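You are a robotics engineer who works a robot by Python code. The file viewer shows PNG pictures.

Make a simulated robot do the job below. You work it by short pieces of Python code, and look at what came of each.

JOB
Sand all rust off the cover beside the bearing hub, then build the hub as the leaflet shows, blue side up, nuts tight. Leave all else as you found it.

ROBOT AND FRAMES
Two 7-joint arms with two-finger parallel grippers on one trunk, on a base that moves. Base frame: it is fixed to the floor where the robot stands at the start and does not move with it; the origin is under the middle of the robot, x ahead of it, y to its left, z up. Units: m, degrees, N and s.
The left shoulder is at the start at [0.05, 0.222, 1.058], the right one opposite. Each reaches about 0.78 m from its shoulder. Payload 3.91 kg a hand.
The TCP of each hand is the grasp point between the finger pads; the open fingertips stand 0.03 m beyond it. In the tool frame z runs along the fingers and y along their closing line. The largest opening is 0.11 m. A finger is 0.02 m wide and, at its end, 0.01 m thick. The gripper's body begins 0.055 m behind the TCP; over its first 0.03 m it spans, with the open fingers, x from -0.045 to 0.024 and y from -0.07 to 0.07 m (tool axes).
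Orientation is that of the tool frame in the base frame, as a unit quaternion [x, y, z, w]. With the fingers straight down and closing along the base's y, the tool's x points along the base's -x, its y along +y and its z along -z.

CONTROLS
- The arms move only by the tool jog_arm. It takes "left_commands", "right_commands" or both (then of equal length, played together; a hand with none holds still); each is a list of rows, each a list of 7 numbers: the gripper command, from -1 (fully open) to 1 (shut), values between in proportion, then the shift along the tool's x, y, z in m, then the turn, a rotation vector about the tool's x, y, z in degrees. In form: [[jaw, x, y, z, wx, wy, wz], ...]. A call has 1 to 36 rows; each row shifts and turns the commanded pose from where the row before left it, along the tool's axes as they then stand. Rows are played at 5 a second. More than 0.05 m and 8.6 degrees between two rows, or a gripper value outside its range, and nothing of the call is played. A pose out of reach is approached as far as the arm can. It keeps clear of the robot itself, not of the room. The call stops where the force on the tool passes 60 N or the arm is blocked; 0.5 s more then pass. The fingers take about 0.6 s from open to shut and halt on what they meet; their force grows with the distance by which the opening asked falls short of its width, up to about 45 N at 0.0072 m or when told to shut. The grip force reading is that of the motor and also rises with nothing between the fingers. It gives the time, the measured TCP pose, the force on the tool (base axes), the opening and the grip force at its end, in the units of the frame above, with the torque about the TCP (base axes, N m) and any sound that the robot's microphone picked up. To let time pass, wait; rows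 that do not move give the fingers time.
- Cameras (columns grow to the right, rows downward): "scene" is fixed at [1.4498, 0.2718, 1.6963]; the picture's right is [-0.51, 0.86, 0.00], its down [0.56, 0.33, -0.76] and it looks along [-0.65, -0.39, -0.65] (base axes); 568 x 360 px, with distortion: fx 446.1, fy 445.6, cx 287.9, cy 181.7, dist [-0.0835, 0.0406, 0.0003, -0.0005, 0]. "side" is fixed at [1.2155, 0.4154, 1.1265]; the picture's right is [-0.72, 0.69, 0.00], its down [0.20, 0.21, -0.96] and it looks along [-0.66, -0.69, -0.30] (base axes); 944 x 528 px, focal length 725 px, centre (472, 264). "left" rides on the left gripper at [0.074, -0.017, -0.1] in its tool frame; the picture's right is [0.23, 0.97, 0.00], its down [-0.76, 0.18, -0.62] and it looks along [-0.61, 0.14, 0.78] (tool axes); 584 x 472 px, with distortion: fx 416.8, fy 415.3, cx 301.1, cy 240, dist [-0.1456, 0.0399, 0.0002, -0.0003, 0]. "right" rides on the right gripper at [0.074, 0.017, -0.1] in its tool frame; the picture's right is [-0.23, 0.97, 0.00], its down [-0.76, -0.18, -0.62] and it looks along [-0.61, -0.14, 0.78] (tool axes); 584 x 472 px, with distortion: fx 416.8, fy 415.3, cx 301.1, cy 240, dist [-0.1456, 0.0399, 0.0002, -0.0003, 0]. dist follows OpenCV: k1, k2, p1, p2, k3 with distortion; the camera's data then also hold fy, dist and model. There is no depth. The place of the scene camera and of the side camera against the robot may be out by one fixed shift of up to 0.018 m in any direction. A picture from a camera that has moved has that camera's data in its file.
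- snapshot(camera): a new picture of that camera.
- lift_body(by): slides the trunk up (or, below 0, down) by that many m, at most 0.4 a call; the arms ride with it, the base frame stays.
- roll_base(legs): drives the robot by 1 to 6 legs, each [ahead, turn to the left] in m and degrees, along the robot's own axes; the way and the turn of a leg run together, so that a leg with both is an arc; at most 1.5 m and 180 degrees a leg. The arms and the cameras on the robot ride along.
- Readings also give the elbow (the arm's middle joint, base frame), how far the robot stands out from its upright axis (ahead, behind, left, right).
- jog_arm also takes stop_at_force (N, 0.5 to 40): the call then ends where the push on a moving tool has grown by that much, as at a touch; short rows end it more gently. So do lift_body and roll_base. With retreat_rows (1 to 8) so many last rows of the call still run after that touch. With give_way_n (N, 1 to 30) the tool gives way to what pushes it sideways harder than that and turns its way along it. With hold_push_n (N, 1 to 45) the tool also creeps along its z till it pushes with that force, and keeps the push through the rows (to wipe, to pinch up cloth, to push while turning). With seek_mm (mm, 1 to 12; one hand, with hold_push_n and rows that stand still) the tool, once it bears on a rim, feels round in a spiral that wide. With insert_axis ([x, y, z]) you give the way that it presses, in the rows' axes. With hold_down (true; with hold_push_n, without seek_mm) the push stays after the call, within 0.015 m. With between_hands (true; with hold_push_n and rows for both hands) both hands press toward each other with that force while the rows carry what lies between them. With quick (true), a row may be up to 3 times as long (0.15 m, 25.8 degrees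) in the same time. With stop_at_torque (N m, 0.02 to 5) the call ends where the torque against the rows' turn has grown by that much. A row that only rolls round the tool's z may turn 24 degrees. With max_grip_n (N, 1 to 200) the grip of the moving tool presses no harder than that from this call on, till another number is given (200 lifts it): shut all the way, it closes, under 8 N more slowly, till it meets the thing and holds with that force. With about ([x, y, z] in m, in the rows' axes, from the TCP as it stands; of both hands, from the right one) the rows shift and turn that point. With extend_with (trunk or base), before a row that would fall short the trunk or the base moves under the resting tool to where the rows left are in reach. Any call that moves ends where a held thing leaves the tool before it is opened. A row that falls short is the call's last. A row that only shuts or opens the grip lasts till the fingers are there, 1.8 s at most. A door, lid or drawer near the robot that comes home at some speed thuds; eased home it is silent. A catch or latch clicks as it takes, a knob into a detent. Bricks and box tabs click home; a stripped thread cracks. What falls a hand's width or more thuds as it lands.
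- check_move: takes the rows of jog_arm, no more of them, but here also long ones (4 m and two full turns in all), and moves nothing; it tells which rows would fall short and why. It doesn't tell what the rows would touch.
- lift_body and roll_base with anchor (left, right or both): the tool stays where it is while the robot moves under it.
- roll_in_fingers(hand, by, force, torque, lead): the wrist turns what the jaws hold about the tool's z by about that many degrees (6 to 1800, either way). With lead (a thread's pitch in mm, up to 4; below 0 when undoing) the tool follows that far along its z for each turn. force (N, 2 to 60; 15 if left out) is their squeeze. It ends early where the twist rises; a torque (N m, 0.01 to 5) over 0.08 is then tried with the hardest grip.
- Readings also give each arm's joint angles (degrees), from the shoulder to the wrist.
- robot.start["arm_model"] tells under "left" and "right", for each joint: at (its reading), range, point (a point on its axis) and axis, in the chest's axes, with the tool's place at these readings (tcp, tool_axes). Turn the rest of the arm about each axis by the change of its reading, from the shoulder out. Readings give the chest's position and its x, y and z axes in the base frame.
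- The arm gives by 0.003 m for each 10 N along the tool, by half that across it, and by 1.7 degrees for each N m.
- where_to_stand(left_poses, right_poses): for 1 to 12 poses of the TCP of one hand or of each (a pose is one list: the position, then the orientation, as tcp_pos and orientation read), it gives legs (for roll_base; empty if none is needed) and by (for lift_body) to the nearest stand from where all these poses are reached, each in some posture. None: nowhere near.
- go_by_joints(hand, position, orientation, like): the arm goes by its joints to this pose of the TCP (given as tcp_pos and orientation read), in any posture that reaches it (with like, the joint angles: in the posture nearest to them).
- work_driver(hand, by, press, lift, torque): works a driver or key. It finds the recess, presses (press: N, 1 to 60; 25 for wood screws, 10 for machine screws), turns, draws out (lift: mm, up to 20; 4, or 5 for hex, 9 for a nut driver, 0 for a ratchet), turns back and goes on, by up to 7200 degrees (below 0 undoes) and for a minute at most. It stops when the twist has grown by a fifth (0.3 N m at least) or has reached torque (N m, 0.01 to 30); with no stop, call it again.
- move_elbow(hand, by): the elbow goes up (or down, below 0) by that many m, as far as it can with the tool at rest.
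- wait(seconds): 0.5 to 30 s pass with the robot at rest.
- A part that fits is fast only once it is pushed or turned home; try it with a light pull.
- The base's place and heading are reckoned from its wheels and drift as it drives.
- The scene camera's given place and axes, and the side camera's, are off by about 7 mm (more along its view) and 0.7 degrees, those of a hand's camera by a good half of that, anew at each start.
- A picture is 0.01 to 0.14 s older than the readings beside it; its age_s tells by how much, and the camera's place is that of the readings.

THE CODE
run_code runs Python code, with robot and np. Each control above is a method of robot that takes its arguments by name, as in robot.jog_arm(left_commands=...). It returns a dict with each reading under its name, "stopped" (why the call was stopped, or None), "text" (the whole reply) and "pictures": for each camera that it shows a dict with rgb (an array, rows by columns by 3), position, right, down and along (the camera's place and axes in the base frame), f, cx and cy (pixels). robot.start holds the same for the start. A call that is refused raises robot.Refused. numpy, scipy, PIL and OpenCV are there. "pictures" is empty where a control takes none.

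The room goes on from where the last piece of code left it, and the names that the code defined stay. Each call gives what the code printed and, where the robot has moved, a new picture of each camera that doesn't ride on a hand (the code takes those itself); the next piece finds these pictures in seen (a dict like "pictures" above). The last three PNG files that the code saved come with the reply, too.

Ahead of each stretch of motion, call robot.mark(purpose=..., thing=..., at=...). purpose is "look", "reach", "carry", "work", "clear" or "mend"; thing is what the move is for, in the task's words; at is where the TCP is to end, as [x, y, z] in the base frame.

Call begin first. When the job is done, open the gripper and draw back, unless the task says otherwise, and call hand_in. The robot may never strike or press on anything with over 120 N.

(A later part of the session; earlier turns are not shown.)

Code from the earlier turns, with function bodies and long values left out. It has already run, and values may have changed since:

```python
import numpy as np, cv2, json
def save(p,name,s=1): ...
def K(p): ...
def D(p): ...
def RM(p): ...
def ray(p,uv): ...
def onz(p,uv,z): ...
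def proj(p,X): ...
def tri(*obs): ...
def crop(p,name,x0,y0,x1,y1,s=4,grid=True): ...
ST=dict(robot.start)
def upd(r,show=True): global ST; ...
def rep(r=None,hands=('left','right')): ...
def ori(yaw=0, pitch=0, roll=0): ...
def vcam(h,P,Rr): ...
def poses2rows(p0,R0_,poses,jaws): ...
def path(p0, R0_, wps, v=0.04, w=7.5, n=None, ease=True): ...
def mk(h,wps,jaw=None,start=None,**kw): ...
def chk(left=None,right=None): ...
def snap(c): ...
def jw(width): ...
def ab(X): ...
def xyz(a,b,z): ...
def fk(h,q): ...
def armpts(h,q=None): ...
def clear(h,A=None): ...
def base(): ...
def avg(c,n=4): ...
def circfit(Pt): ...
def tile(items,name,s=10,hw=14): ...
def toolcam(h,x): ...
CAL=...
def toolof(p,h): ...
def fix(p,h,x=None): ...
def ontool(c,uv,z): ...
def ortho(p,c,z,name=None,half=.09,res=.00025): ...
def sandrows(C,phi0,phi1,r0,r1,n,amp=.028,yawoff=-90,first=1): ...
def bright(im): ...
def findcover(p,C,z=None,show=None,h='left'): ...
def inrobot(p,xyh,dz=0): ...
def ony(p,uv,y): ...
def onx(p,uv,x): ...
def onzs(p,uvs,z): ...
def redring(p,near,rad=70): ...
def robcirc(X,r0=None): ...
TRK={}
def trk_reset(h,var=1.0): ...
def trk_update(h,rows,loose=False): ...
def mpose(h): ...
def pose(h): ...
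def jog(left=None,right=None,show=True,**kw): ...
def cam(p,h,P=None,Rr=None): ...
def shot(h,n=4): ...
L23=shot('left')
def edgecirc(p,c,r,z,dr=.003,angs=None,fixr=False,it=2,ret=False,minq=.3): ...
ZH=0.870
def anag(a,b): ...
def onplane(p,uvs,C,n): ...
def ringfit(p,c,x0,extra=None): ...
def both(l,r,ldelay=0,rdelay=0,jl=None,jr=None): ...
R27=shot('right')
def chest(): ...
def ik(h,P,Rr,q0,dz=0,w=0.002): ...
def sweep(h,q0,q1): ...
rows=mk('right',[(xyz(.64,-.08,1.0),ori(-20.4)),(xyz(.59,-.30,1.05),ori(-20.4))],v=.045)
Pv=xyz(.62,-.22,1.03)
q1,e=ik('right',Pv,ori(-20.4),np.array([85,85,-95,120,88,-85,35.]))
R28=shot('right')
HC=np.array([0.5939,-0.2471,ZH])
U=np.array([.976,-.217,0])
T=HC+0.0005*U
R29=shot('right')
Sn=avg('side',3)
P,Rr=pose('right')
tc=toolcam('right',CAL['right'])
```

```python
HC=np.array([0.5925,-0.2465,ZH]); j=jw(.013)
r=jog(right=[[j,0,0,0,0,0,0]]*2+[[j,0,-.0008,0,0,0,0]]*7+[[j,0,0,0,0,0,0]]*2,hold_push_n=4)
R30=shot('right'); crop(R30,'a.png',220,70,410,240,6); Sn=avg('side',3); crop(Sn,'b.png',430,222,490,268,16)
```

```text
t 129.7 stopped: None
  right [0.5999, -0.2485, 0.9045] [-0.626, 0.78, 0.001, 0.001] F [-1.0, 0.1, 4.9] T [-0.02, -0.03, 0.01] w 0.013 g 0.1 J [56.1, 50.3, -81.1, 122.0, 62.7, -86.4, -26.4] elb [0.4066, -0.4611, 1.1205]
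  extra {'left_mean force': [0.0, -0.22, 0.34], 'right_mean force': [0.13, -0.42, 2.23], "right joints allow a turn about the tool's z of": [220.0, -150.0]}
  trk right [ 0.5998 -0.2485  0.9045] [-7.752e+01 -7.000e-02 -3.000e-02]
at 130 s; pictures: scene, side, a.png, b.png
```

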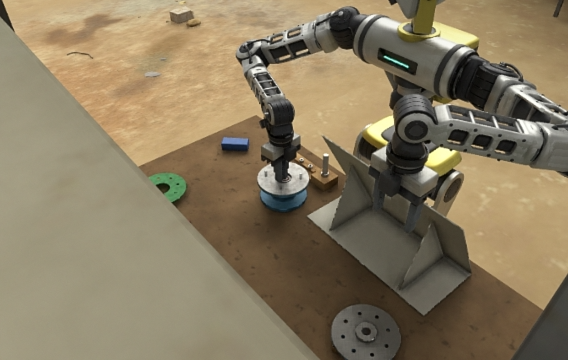

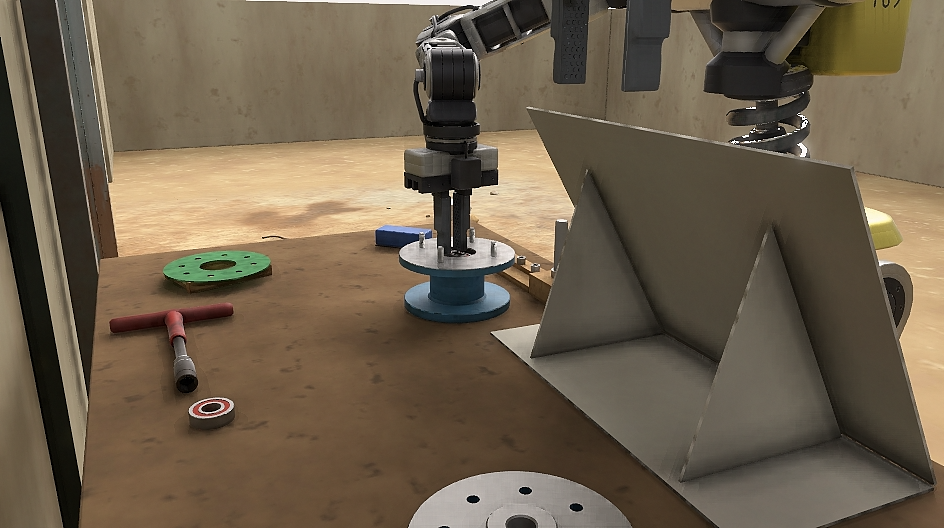

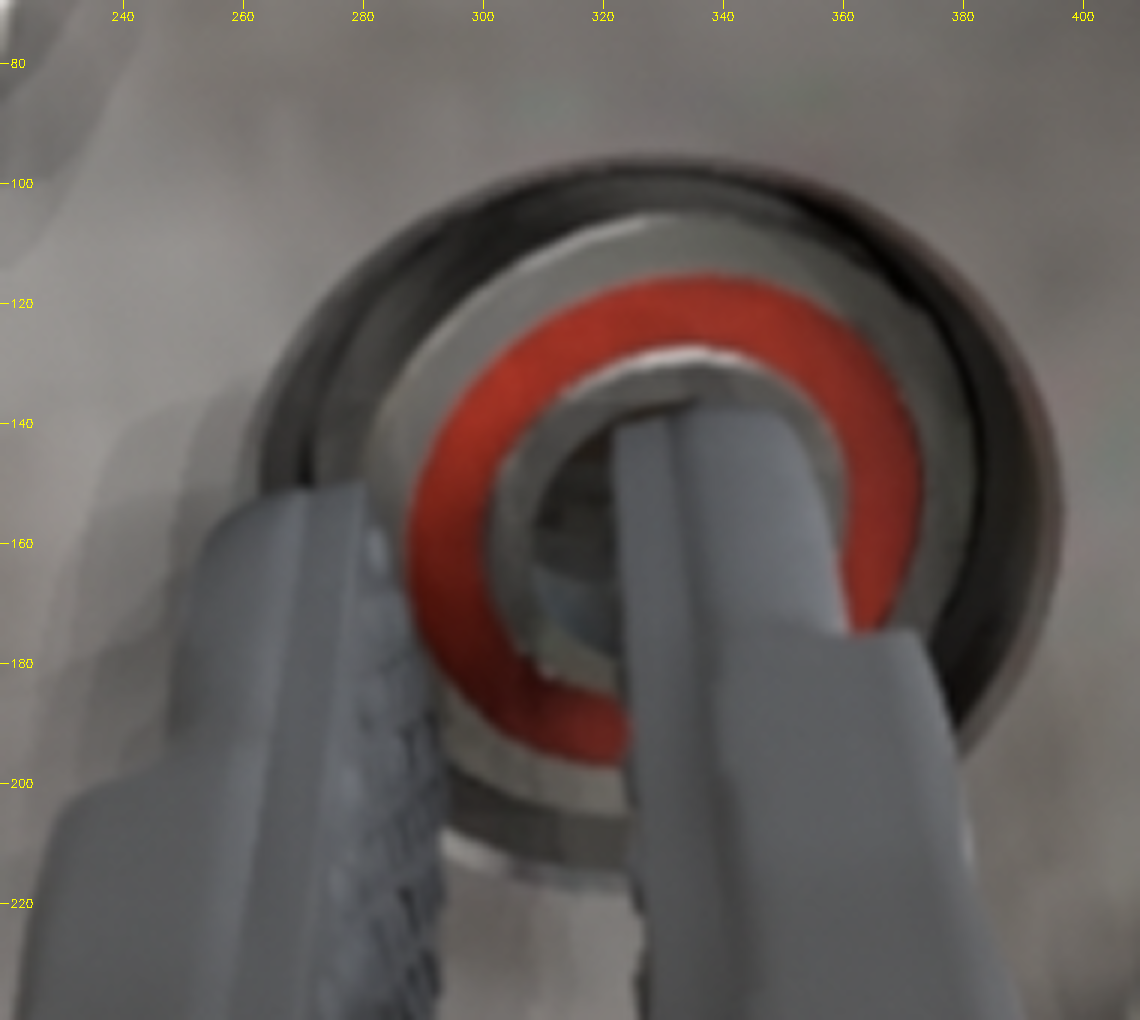

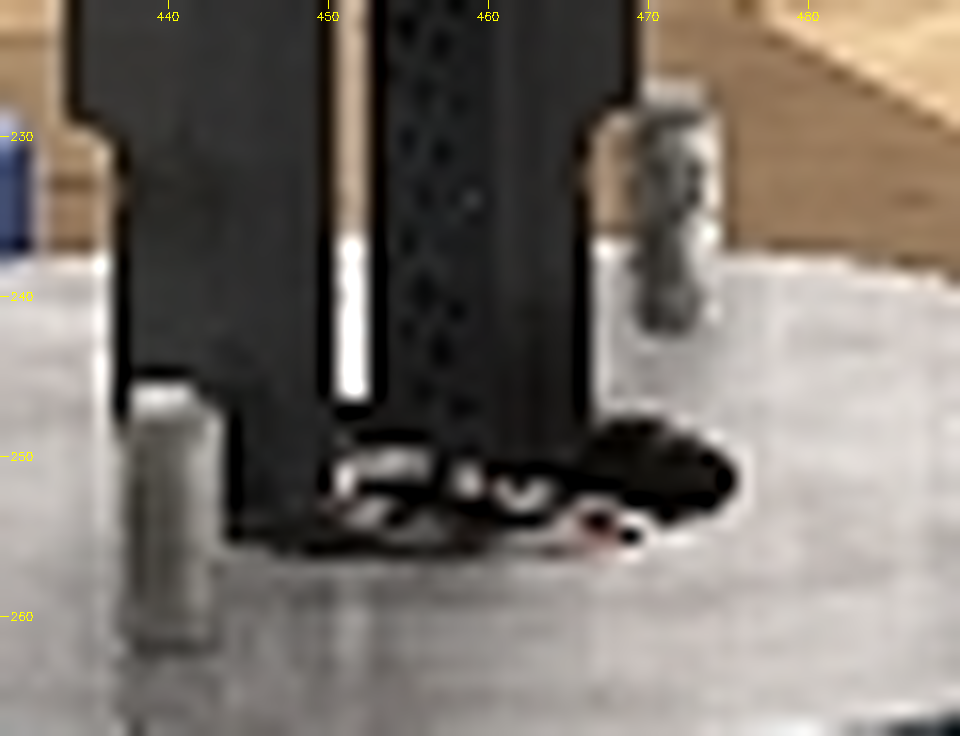

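```python
def fitb(p,near,x0,keep=None):
    c=redring(p,near,75)
    hull=cv2.convexHull((c*4).astype(np.int32))
    d=np.array([abs(cv2.pointPolygonTest(hull,(float(u*4),float(v*4)),True)) for u,v in c]); c=c[d<2.5]
    if keep is not None: c=c[keep(c)]
    return ringfit(p,c[::3],x0)
print('before',fitb(R29,(320,155),[.59,-.2465,.869,-.45,.1]))
for x0 in([.591,-.2465,.869,-.3,.05],[.591,-.2465,.869,0,0]): print('now',fitb(R30,(330,157),x0))
print('rim',edgecirc(R30,HC,.0747,ZH,.004,it=3))
```

```text
before (array([ 0.59  , -0.2465,  0.869 ]), array([-0.425,  0.118,  0.897]), np.float64(26.2), np.float64(8.817682374692107e-05))
now (array([ 0.5908, -0.2482,  0.8726]), array([-0.211,  0.065,  0.975]), np.float64(12.7), np.float64(3.887472984339963e-05))
now (array([ 0.5908, -0.2482,  0.8726]), array([-0.211,  0.065,  0.975]), np.float64(12.7), np.float64(3.887549193585301e-05))
rim (array([ 0.59267, -0.2456 ]), 0.07505, 73, 91)
at 130 s; pictures: none, as the robot has not moved
```

```python
r=jog(right=[[j,0,-.0006,0,0,0,0]]*5+[[j,0,0,0,0,0,0]]*2,hold_push_n=4)
R31=shot('right'); crop(R31,'a.png',220,70,410,240,6)
try: print(fitb(R31,(332,157),[.591,-.2465,.869,0,0]))
except Exception as e: print(e)
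print('rim',edgecirc(R31,HC,.0747,ZH,.004,it=3))
```

```text
t 131.3 stopped: None
  right [0.6021, -0.2481, 0.9042] [-0.626, 0.78, 0.001, 0.0] F [-1.6, 0.3, 2.4] T [0.01, 0.03, -0.01] w 0.013 g 0.0 J [56.3, 50.0, -81.0, 121.4, 63.0, -86.5, -26.7] elb [0.411, -0.4567, 1.1204]
  extra {'left_mean force': [-0.06, 0.33, 0.23], 'right_mean force': [-1.78, -0.05, 3.17], "right joints allow a turn about the tool's z of": [220.0, -150.0]}
  trk right [ 0.6026 -0.2489  0.9042] [-7.752e+01 -7.000e-02 -4.000e-02]
(array([ 0.5915, -0.2484,  0.8721]), array([-0.225,  0.05 ,  0.973]), np.float64(13.3), np.float64(3.7575468240897206e-05))
rim (array([ 0.59333, -0.24613]), 0.07482, 66, 91)
at 131 s; pictures: scene, side, a.png
```

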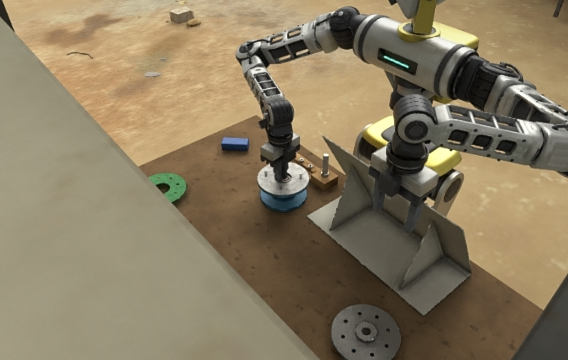

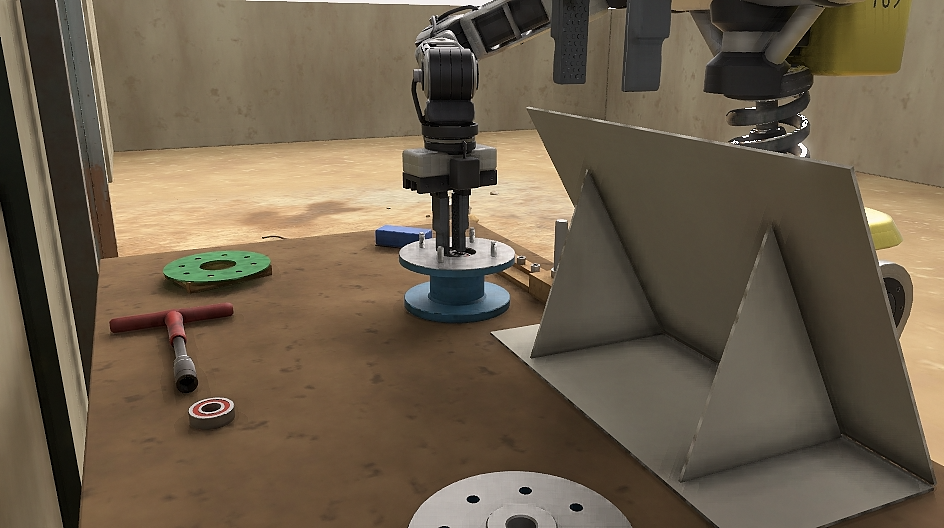

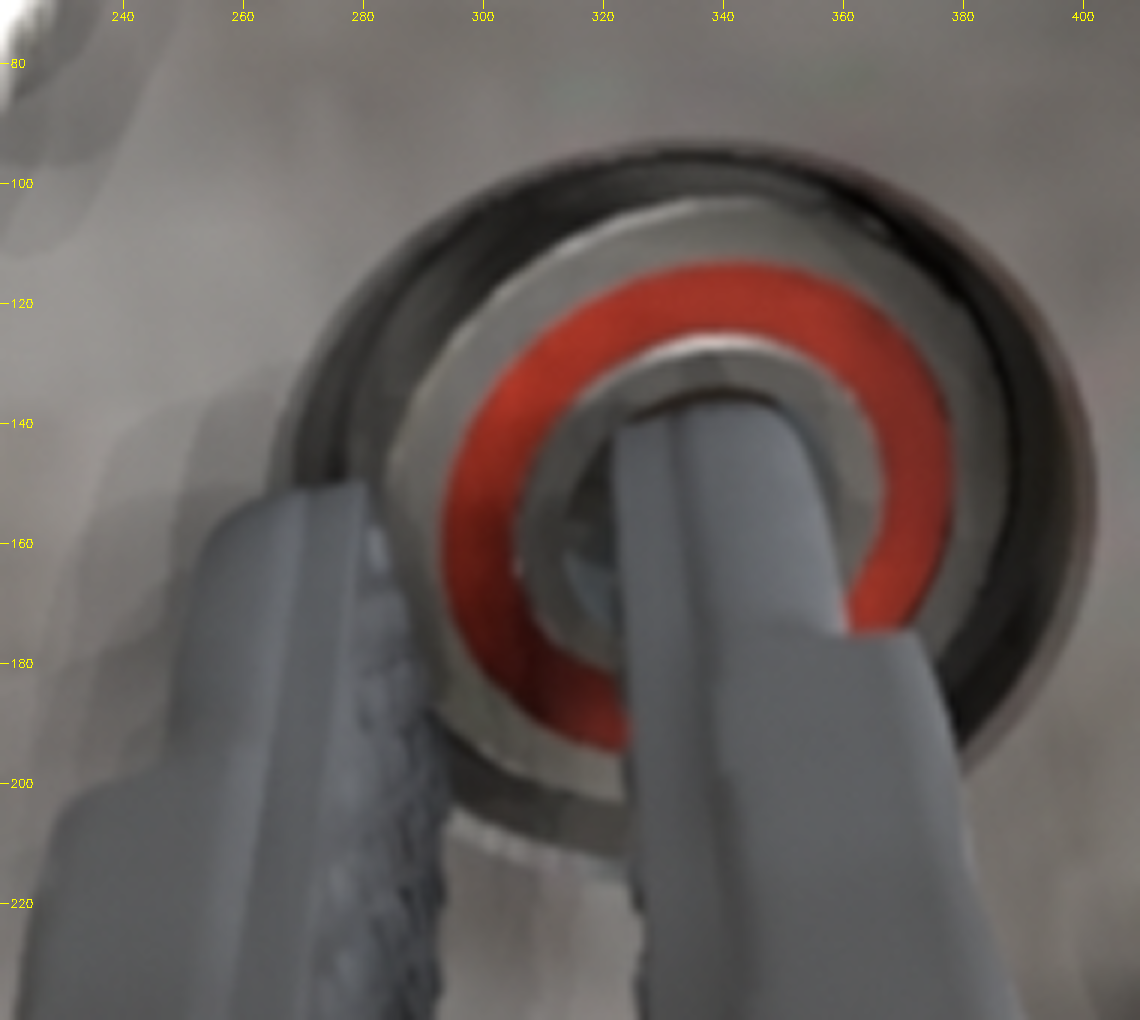

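```python
rows=[[j,0,.0008,0,0,0,0],[j,0,0,0,0,0,0]]+[[j,s,0,0,0,0,0] for s in(.0015,.0015,-.003,-.003,.003,.003,-.003)]+[[j,0,-.0008,0,0,0,0],[j,0,0,0,0,0,0]]
r=jog(right=rows,hold_push_n=10)
R32=shot('right'); crop(R32,'a.png',220,70,410,240,6)
try: print(fitb(R32,(335,157),[.591,-.2465,.869,0,0]))
except Exception as e: print(e)
print('rim',edgecirc(R32,HC,.0747,ZH,.004,it=3))
```

```text
t 133.7 stopped: None
  right [0.6017, -0.2498, 0.9013] [-0.626, 0.78, -0.003, 0.001] F [-1.9, -0.5, 11.2] T [-0.07, -0.07, -0.01] w 0.0128 g 0.0 J [55.9, 50.1, -81.0, 121.4, 62.3, -86.1, -26.7] elb [0.4076, -0.4594, 1.119]
  extra {"right joints allow a turn about the tool's z of": [220.0, -150.0]}
  trk right [ 0.6024 -0.2491  0.9013] [-7.751e+01 -4.000e-02  2.000e-02]
(array([ 0.5914, -0.2481,  0.8703]), array([-0.149,  0.06 ,  0.987]), np.float64(9.2), np.float64(3.241017095306255e-05))
rim (array([ 0.59257, -0.24629]), 0.07439, 68, 91)
at 134 s; pictures: scene, side, a.png
```

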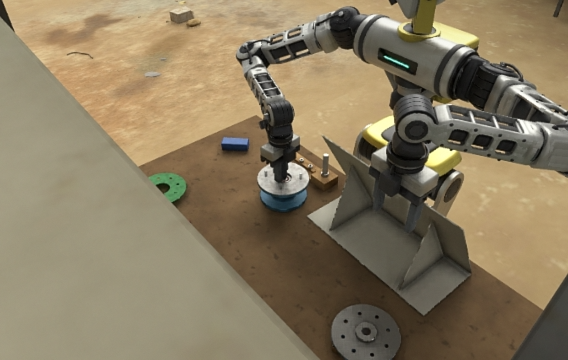

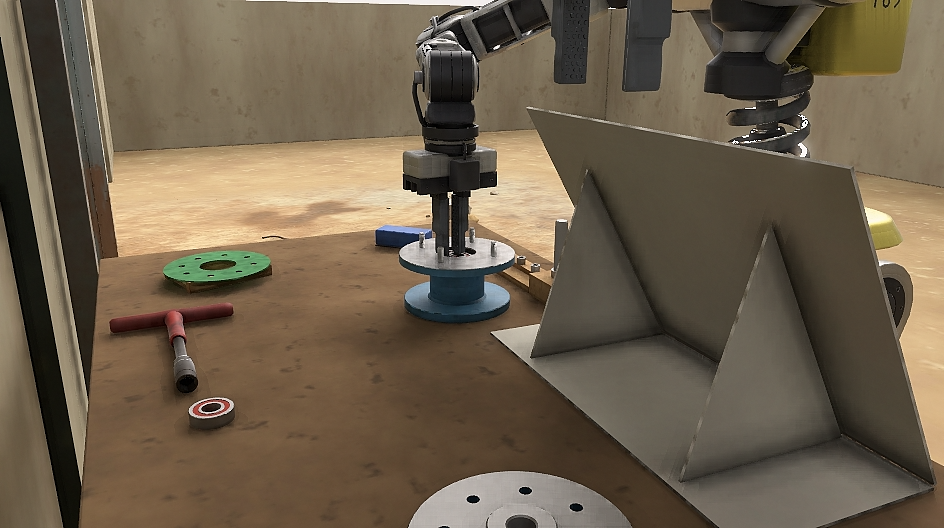

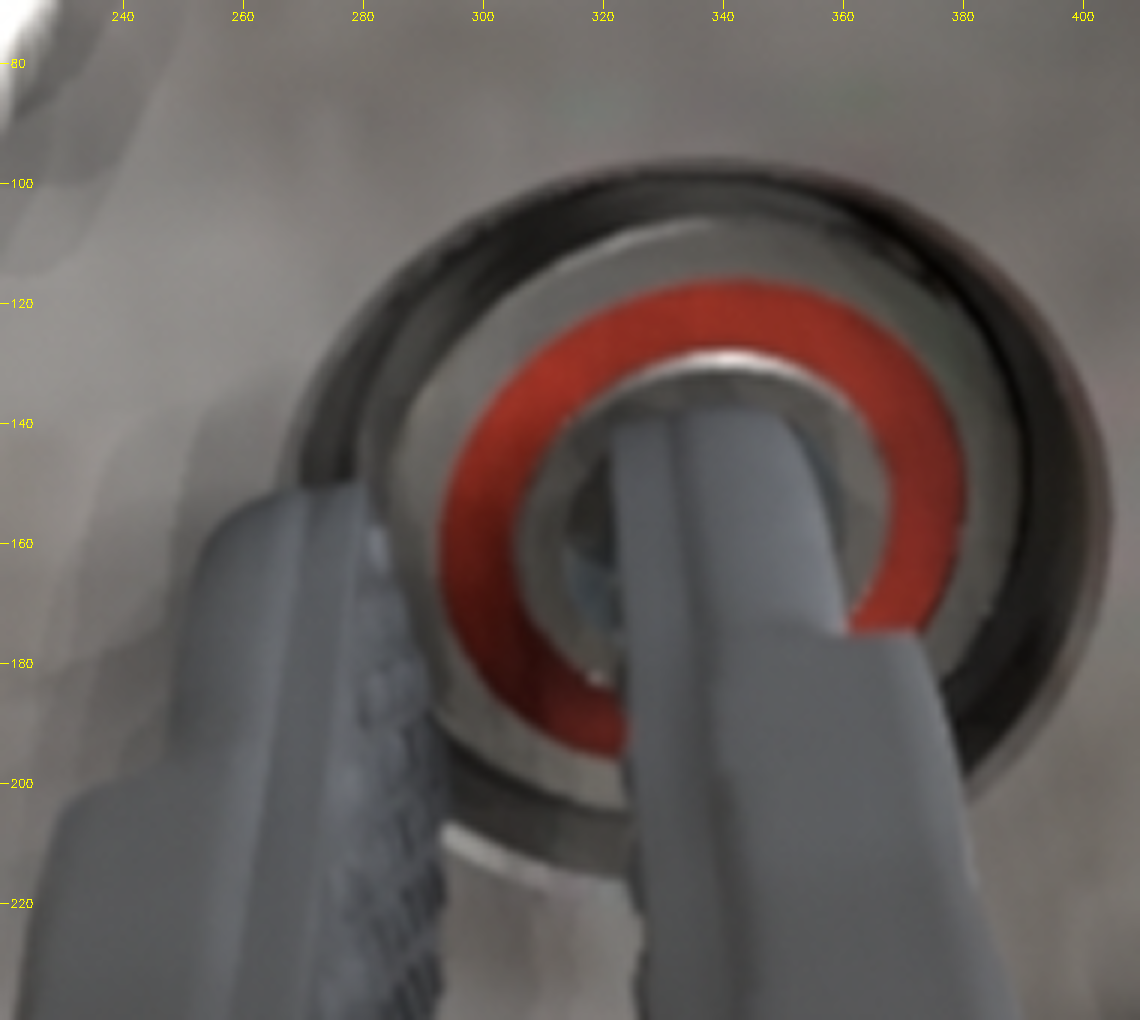

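```python
r=jog(right=[[j,0,0,-.005,0,0,0],[j,-.0008,.0063,0,0,0,0]])
rows=[[j,0,0,0,0,0,0]]*3+[[j,s,0,0,0,0,0] for s in(.001,-.002,.002,-.002,.001)]+[[j,0,0,0,0,0,0]]*2
r=jog(right=rows,hold_push_n=10)
R33=shot('right'); crop(R33,'a.png',220,70,410,240,6)
try: print(fitb(R33,(320,157),[.591,-.2465,.865,0,0]))
except Exception as e: print(e)
print('rim',edgecirc(R33,HC,.0747,ZH,.004,it=3))
```

```text
t 134.5 stopped: None
  right [0.5974, -0.2463, 0.9029] [-0.625, 0.78, 0.001, 0.0] F [0.2, 0.1, 0.4] T [-0.03, 0.01, 0.01] w 0.0129 g 0.0 J [55.7, 50.4, -81.0, 122.6, 62.4, -86.6, -25.9] elb [0.4029, -0.4626, 1.1183]
  extra {"right joints allow a turn about the tool's z of": [220.0, -150.0]}
  trk right [ 0.5966 -0.2468  0.9046] [-7.75e+01 -5.00e-02  0.00e+00]
t 136.7 stopped: None
  right [0.5972, -0.2468, 0.8944] [-0.626, 0.78, -0.002, 0.001] F [-2.7, -0.9, 10.7] T [-0.06, -0.05, -0.04] w 0.013 g 0.1 J [54.6, 50.1, -81.7, 121.8, 60.7, -85.4, -26.1] elb [0.4059, -0.4612, 1.1175]
  extra {'left_mean force': [-0.12, 0.2, 0.3], 'right_mean force': [-2.41, -1.56, 10.12], "right joints allow a turn about the tool's z of": [220.0, -150.0]}
  trk right [ 0.5967 -0.2468  0.8944] [-7.75e+01 -3.00e-02  4.00e-02]
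max() iterable argument is empty
rim (array([ 0.59273, -0.24598]), 0.07501, 67, 92)
at 137 s; pictures: scene, side, a.png
```

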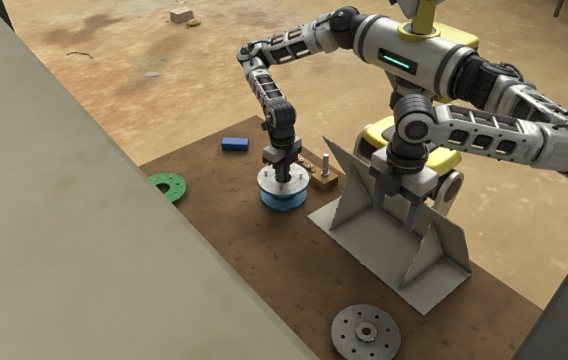

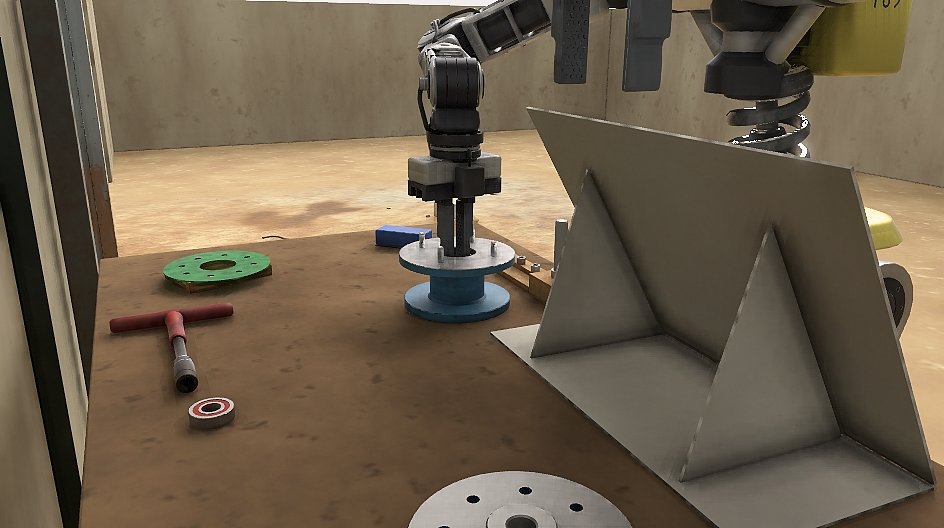

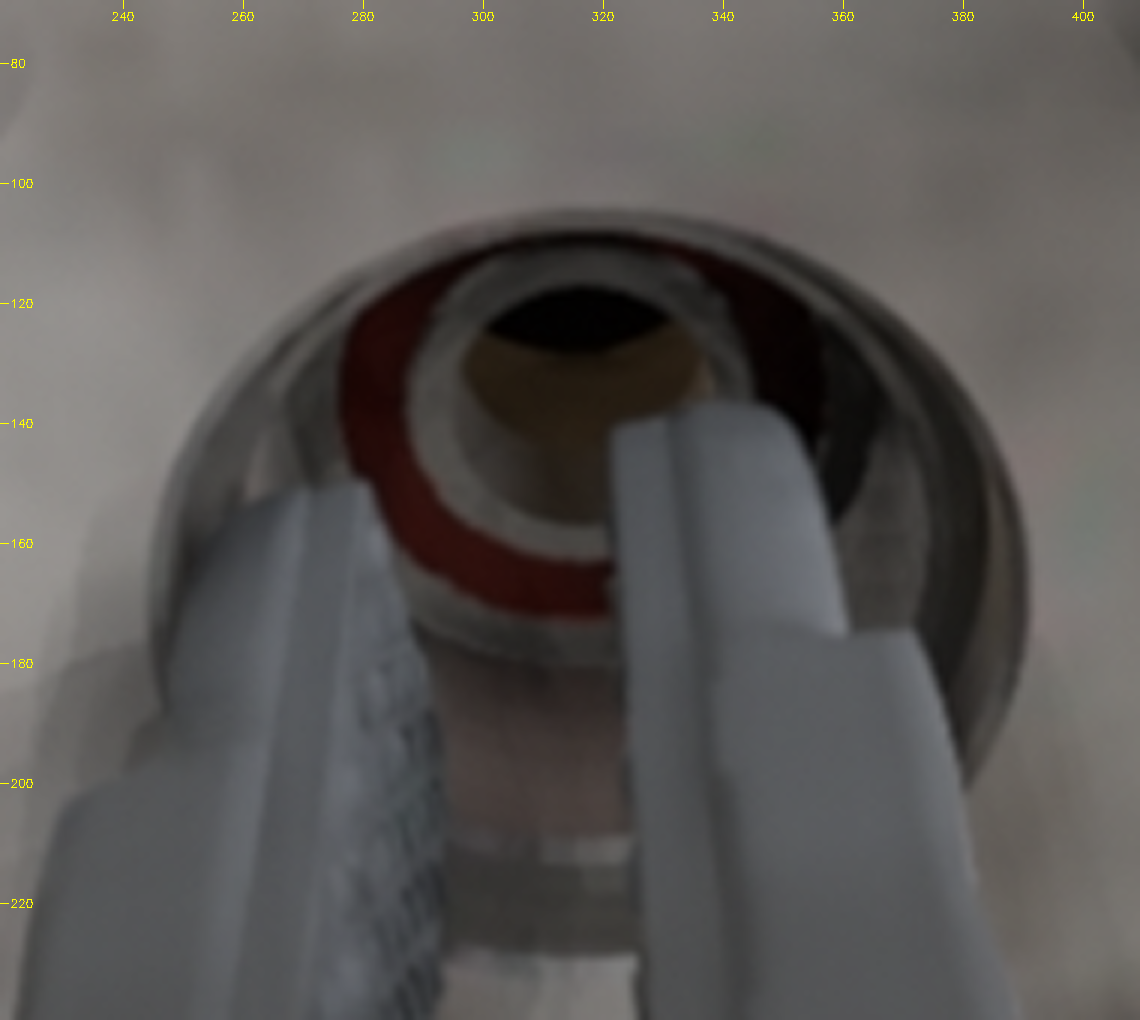

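```python
for z in(.83,.835,.84):
    print('floor',z,circfit(onzs(L23,[(257.7,80),(262,95),(275,106),(296,113.3),(316,107),(329,95),(333.5,80)],z)), circfit(onzs(L23,[(270,78),(277,94),(295,102.5),(313,95),(320.5,78)],z)))
for z in(.842,.846,.85,.854):
    print('bearing',z,circfit(onzs(R33,[(276,135),(280,120),(279,152),(296,168),(315,172.7),(356.5,135),(353,122)],z)),circfit(onzs(R33,[(295,137),(316,117),(315,157),(301,151),(333,125)],z)))
```

```text
floor 0.83 (array([ 0.59272072, -0.24841562]), np.float64(0.020601385431159004), np.float64(0.00048170138157244136)) (array([ 0.59345675, -0.2486539 ]), np.float64(0.013514753910874342), np.float64(0.00015872500203489154))
floor 0.835 (array([ 0.59120327, -0.24811708]), np.float64(0.020142982298624604), np.float64(0.0004709830042589555)) (array([ 0.59192293, -0.24835006]), np.float64(0.013214036002931074), np.float64(0.00015519319886213995))
floor 0.84 (array([ 0.58968583, -0.24781855]), np.float64(0.019684579166096623), np.float64(0.0004602646269535604)) (array([ 0.5903891 , -0.24804623]), np.float64(0.012913318094963318), np.float64(0.00015166139569931097))
bearing 0.842 (array([ 0.5927647 , -0.24708165]), np.float64(0.015783568630347456), np.float64(0.00018583207744810384)) (array([ 0.59260121, -0.2471073 ]), np.float64(0.008445027420159613), np.float64(0.00016003427350677092))
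bearing 0.846 (array([ 0.59208623, -0.24880614]), np.float64(0.015367538337869186), np.float64(0.00018093383325176217)) (array([ 0.59192704, -0.24883111]), np.float64(0.00822242964713159), np.float64(0.00015581601924493683))
bearing 0.85 (array([ 0.59140775, -0.25053064]), np.float64(0.01495150804536852), np.float64(0.0001760355890703339)) (array([ 0.59125288, -0.25055493]), np.float64(0.007999831874118563), np.float64(0.0001515977649582164))
bearing 0.854 (array([ 0.59072928, -0.25225513]), np.float64(0.014535477752906546), np.float64(0.00017113734484847098)) (array([ 0.59057872, -0.25227875]), np.float64(0.0077772341010647165), np.float64(0.00014737951073551074))
at 137 s; pictures: none, as the robot has not moved
```

```python
robot.mark(purpose='reach',thing='shaft',at=[0.4765,-0.171,0.905])
P,Rr=pose('right')
rows=mk('right',[(P+[0,0,.035],Rr)],jaw=j,v=.02)
rows+=mk('right',[(xyz(.60,-.03,.95),ori(72)),(xyz(0.508,-0.025,0.945),ori(69.6))],jaw=jw(.045),start=(P+[0,0,.035],Rr),v=.035)
chk(right=rows); jog(right=rows); print(clear('right'),ST['chest position'])
R34=shot('right'); save(R34,'a.png',2)
```

```text
right hand would fall short: row 6, 7, 8 (row 6: joint 4 at its end (1 is at the shoulder); short by 0.005 m and 0.0 degrees; the last pose is in reach with the trunk moved by -0.3 m; with extend_with the robot looks for a place from which the rows are in reach)
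  (tracker reset [ 0.0344 -0.0165 -0.0003] 1.2 )
t 138.4 stopped: None
  right [0.5119, -0.2218, 0.9444] [-0.579, 0.815, 0.001, 0.0] F [-0.2, 0.8, 0.1] T [0.01, 0.01, -0.04] w 0.0449 g 0.1 J [52.9, 57.4, -79.6, 144.0, 61.5, -92.9, -6.6] elb [0.3715, -0.475, 1.1319]
  extra {'right hand out of reach, approached as far as the arm can': 'row 6 (row 6: joint 4 at its end (1 is at the shoulder); short by 0.006 m and 0.0 degrees)', "right joints allow a turn about the tool's z of": [190.0, -170.0]}
  trk right [ 0.5119 -0.2218  0.9444] [-7.078e+01 -7.000e-02 -9.000e-02]
[0.326, 0.135, 0.101] [0.3457, 0.0274, 1.2319]
at 138 s; pictures: scene, side, a.png
```

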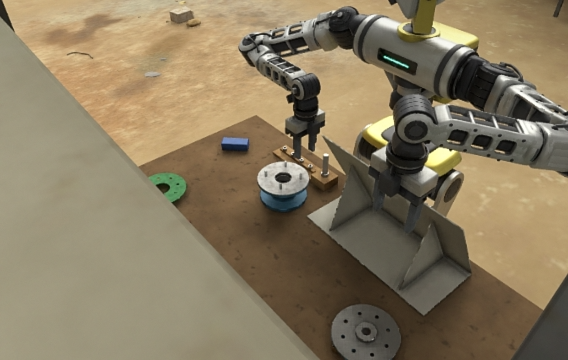

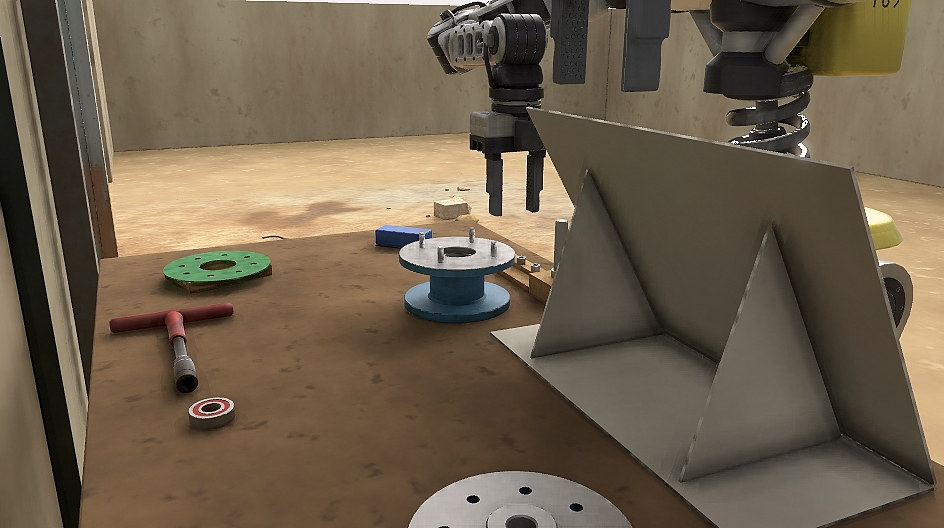

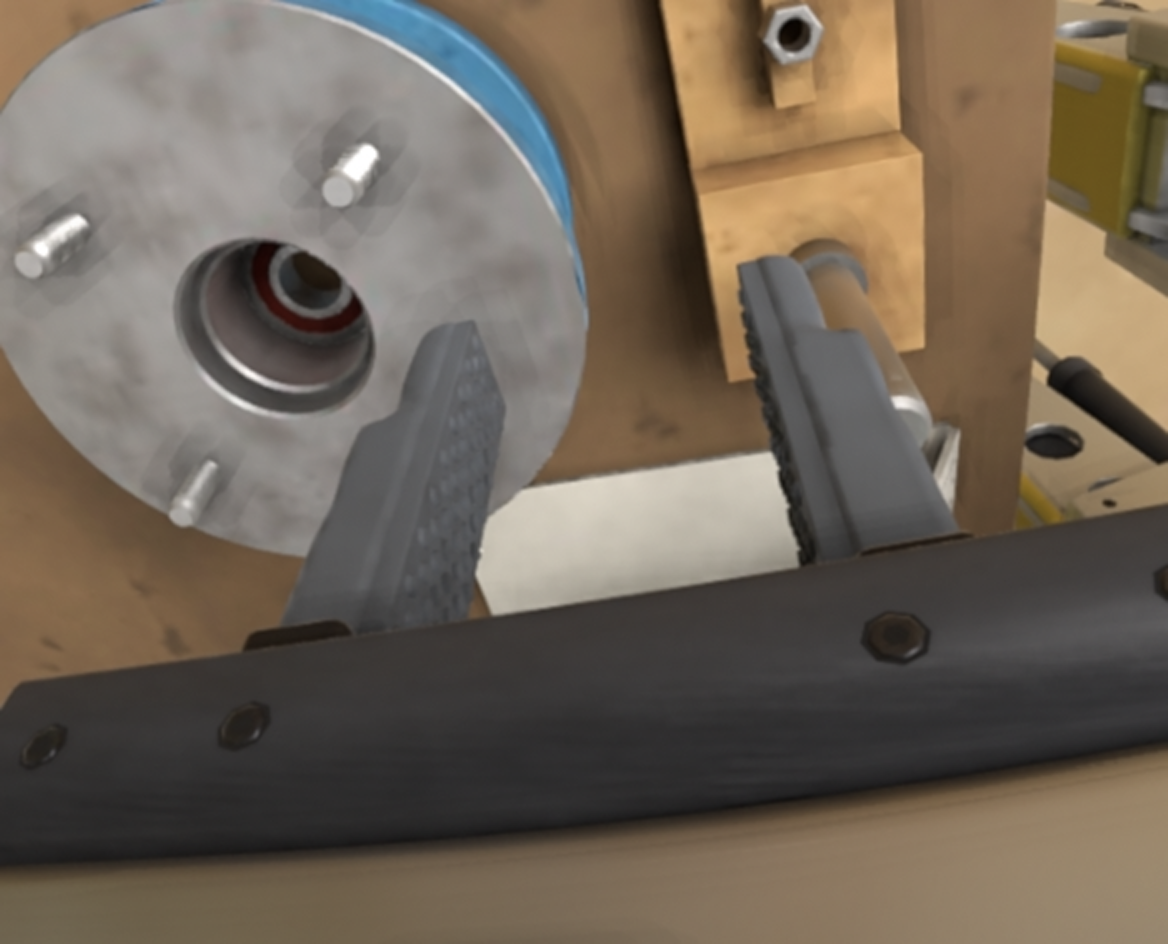

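```python
def ok(left=None,right=None):
    a={}
    if left is not None: a['left_commands']=left
    if right is not None: a['right_commands']=right
    t=robot.check_move(**a)['text']
    if 'every row is in reach' not in t: raise Exception(t)
def go(**kw):
    ok(kw.get('left'),kw.get('right')); return jog(**kw)
r=upd(robot.roll_base(legs=[[-0.07,0]],anchor='right')); trk_reset('right'); trk_reset('left'); print(base(),clear('left'),clear('right'))
go(right=mk('right',[(xyz(0.508,-0.02,0.955),ori(69.6))],v=.03))
R35=shot('right'); save(R35,'a.png',2)
```

```text
t 140.4 stopped: None
  left [0.7717, 0.1624, 1.1395] [0.175, 0.985, -0.001, 0.0] F [-0.1, 1.0, 0.8] T [-0.02, 0.0, -0.01] w 0.0655 g 0.0 J [105.7, 58.3, -91.7, 104.5, -78.9, 99.2, -133.4] elb [0.6384, 0.414, 1.2823]
  right [0.512, -0.2208, 0.9455] [-0.58, 0.815, 0.002, 0.0] F [0.0, 0.2, 1.3] T [0.01, 0.0, 0.0] w 0.0449 g 0.0 J [57.1, 53.4, -76.2, 130.2, 67.2, -92.2, -16.6] elb [0.3307, -0.4476, 1.1312]
(array([0.245 , 0.1447]), 0.5999999999999979) [0.291, 0.251, 0.097] [0.368, 0.136, 0.102]
t 141.1 stopped: None
  right [0.4684, -0.197, 0.9557] [-0.571, 0.821, 0.0, 0.002] F [0.2, -0.7, -0.1] T [-0.01, -0.03, 0.01] w 0.0449 g 0.0 J [55.0, 54.3, -76.9, 140.8, 65.1, -94.9, -6.2] elb [0.3235, -0.4446, 1.1277]
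  extra {"right joints allow a turn about the tool's z of": [190.0, -170.0]}
  trk right [ 0.4688 -0.1964  0.9554] [-69.62  -0.1    0.07]
at 141 s; pictures: scene, side, a.png
```

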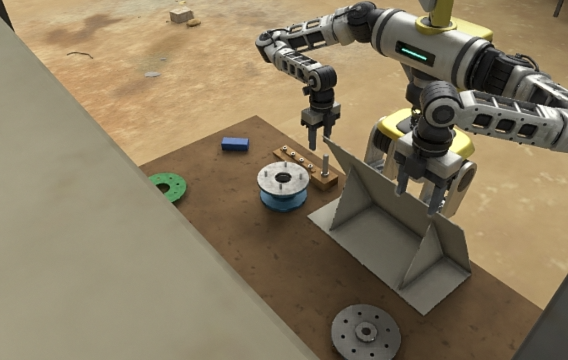

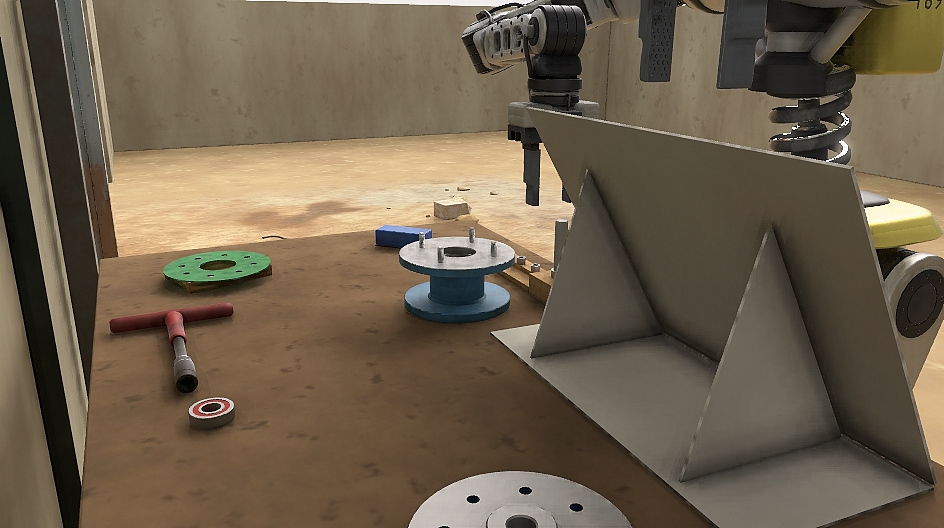

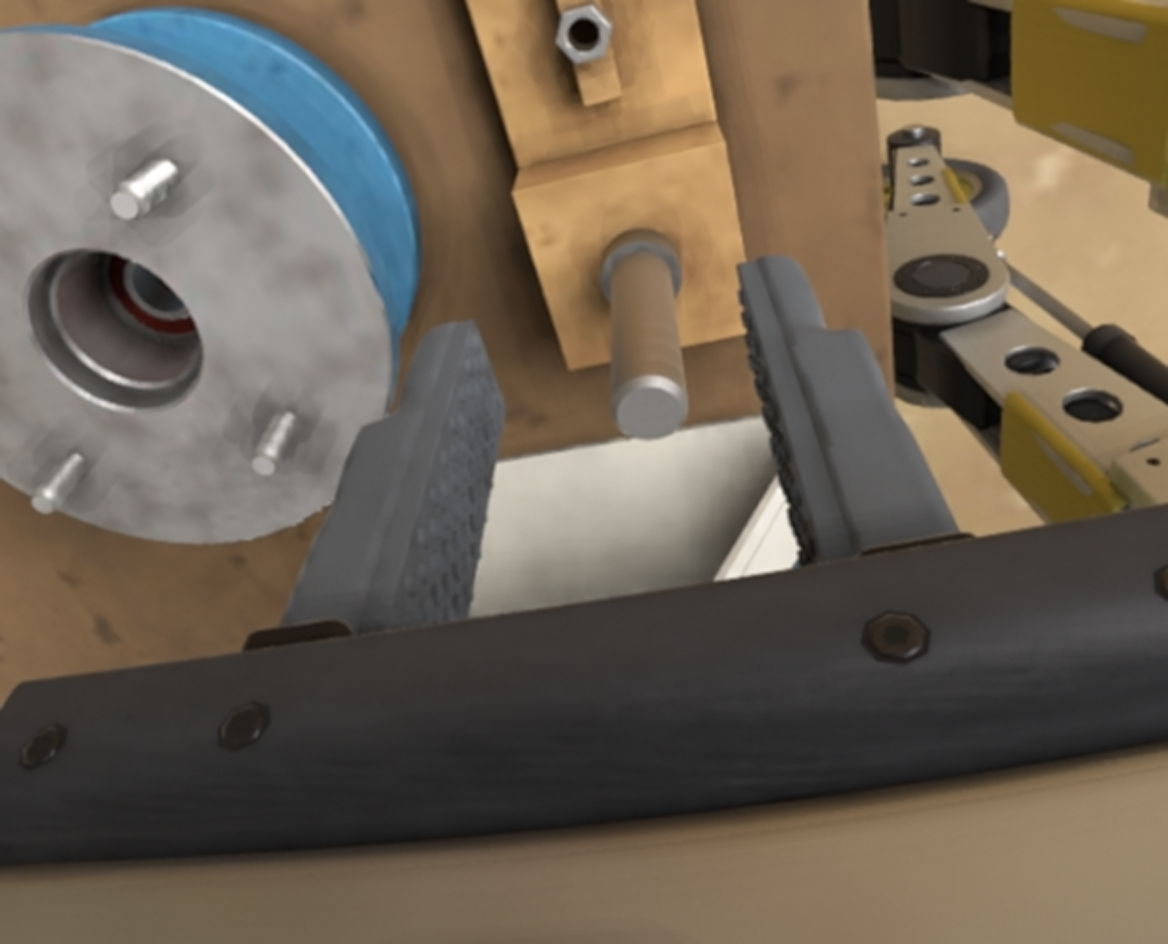

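```python
crop(R35,'a.png',280,100,370,230,8); Sn=avg('side',3); crop(Sn,'b.png',535,210,585,310,9)
for z in(.902,.906,.910): print(z,edgecirc(R35,onz(R35,(324.5,205.5),z),.0075,z,.0012),edgecirc(R35,onz(R35,(324.5,205.5),z),.0085,z-.001,.0015,angs=np.arange(-20,160,5)))
for z in(.83,.835,.84): print(z,circfit(onzs(R35,[(300.5,137),(303,128),(320,119.5),(336,126),(340.7,137),(339,146)],z)))
print('hub',edgecirc(R35,HC,.0747,ZH,.005,it=3),edgecirc(R35,HC,.0243,ZH,.002))
print('side top z',[onz(Sn,(561.5,220.5),z).round(4) for z in(.897,.899,.901)])
```

```text
0.902 (array([ 0.47974, -0.16573]), 0.00717, 95, 120) (array([ 0.4792 , -0.16636]), 0.00861, 26, 36)
0.906 (array([ 0.47844, -0.16813]), 0.00699, 94, 120) (array([ 0.47793, -0.16874]), 0.00839, 26, 36)
0.91 (array([ 0.4763 , -0.17172]), 0.00813, 94, 120) (array([ 0.47664, -0.17108]), 0.00814, 27, 36)
0.83 (array([ 0.47955714, -0.16469404]), np.float64(0.011882596142588941), np.float64(0.0002523868452470983))
0.835 (array([ 0.47846015, -0.16676004]), np.float64(0.011618098246781172), np.float64(0.0002467688987551602))
0.84 (array([ 0.47736316, -0.16882604]), np.float64(0.011353600351001482), np.float64(0.00024115095223514564))
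hub (array([ 0.5933 , -0.24577]), 0.07485, 63, 76) (array([ 0.59264, -0.24562]), 0.02348, 104, 120)
side top z [array([ 0.4834, -0.1775,  0.897 ]), array([ 0.4898, -0.1724,  0.899 ]), array([ 0.4962, -0.1672,  0.901 ])]
at 141 s; pictures: a.png, b.png
```

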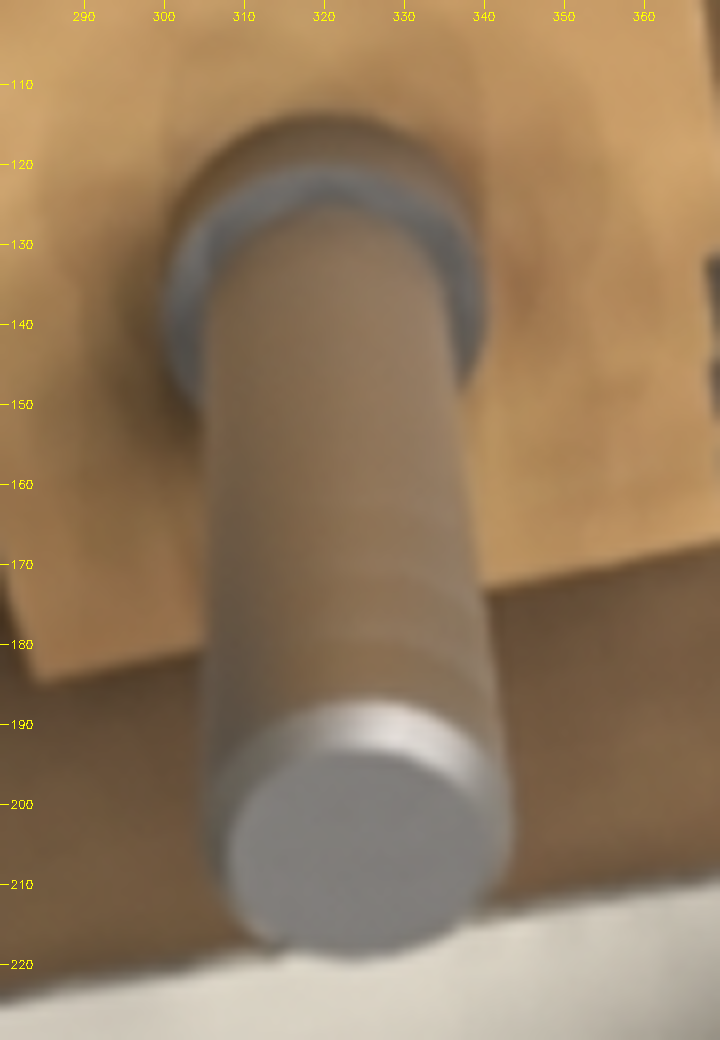

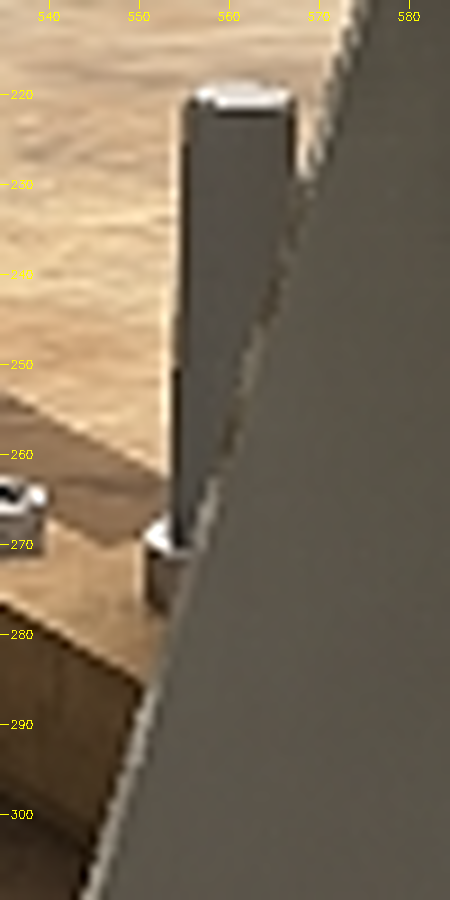

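```python
SH=np.array([0.4783,-0.168,0.900])
go(right=mk('right',[(SH+[0,-.002,.04],ori(69.6)),(SH,ori(69.6))],jaw=jw(.035),v=.025))
R36=shot('right'); crop(R36,'a.png',220,60,400,330,4)
P,Rr=pose('right')
for z in(.903,.9055,.908):
    c=edgecirc(R36,SH,.007,z,.0015,it=3); print(z,c,Rr.inv().apply([*c[0],z]-P).round(4))
for z in(.836,.838,.84):
    c=edgecirc(R36,SH,.0115,z,.0015,angs=np.arange(160,340,5),it=3); print(z,c,Rr.inv().apply([*c[0],z]-P).round(4))
```

```text
t 142.3 stopped: None
  right [0.4788, -0.1691, 0.8972] [-0.571, 0.821, 0.001, 0.002] F [-0.5, -0.4, -0.7] T [-0.01, 0.02, 0.01] w 0.0347 g 0.0 J [49.2, 46.7, -83.4, 133.2, 53.8, -91.4, -4.8] elb [0.3411, -0.4246, 1.094]
  extra {"right joints allow a turn about the tool's z of": [200.0, -190.0]}
  trk right [ 0.4785 -0.1684  0.899 ] [-6.961e+01 -9.000e-02  1.000e-02]
0.903 (array([ 0.47823, -0.16737]), 0.00775, 71, 120) [-0.0009  0.0006 -0.004 ]
0.9055 (array([ 0.47888, -0.16693]), 0.00712, 93, 120) [-0.0015  0.0001 -0.0065]
0.908 (array([ 0.47783, -0.16862]), 0.00692, 93, 120) [ 0.0004  0.0005 -0.009 ]
0.836 (array([ 0.47868, -0.16664]), 0.01157, 30, 36) [-0.0016  0.0004  0.063 ]
0.838 (array([ 0.47821, -0.16739]), 0.01144, 31, 36) [-0.0008  0.0006  0.061 ]
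0.84 (array([ 0.47773, -0.16817]), 0.0113, 32, 36) [0.0001 0.0008 0.059 ]
at 142 s; pictures: scene, side, a.png
```

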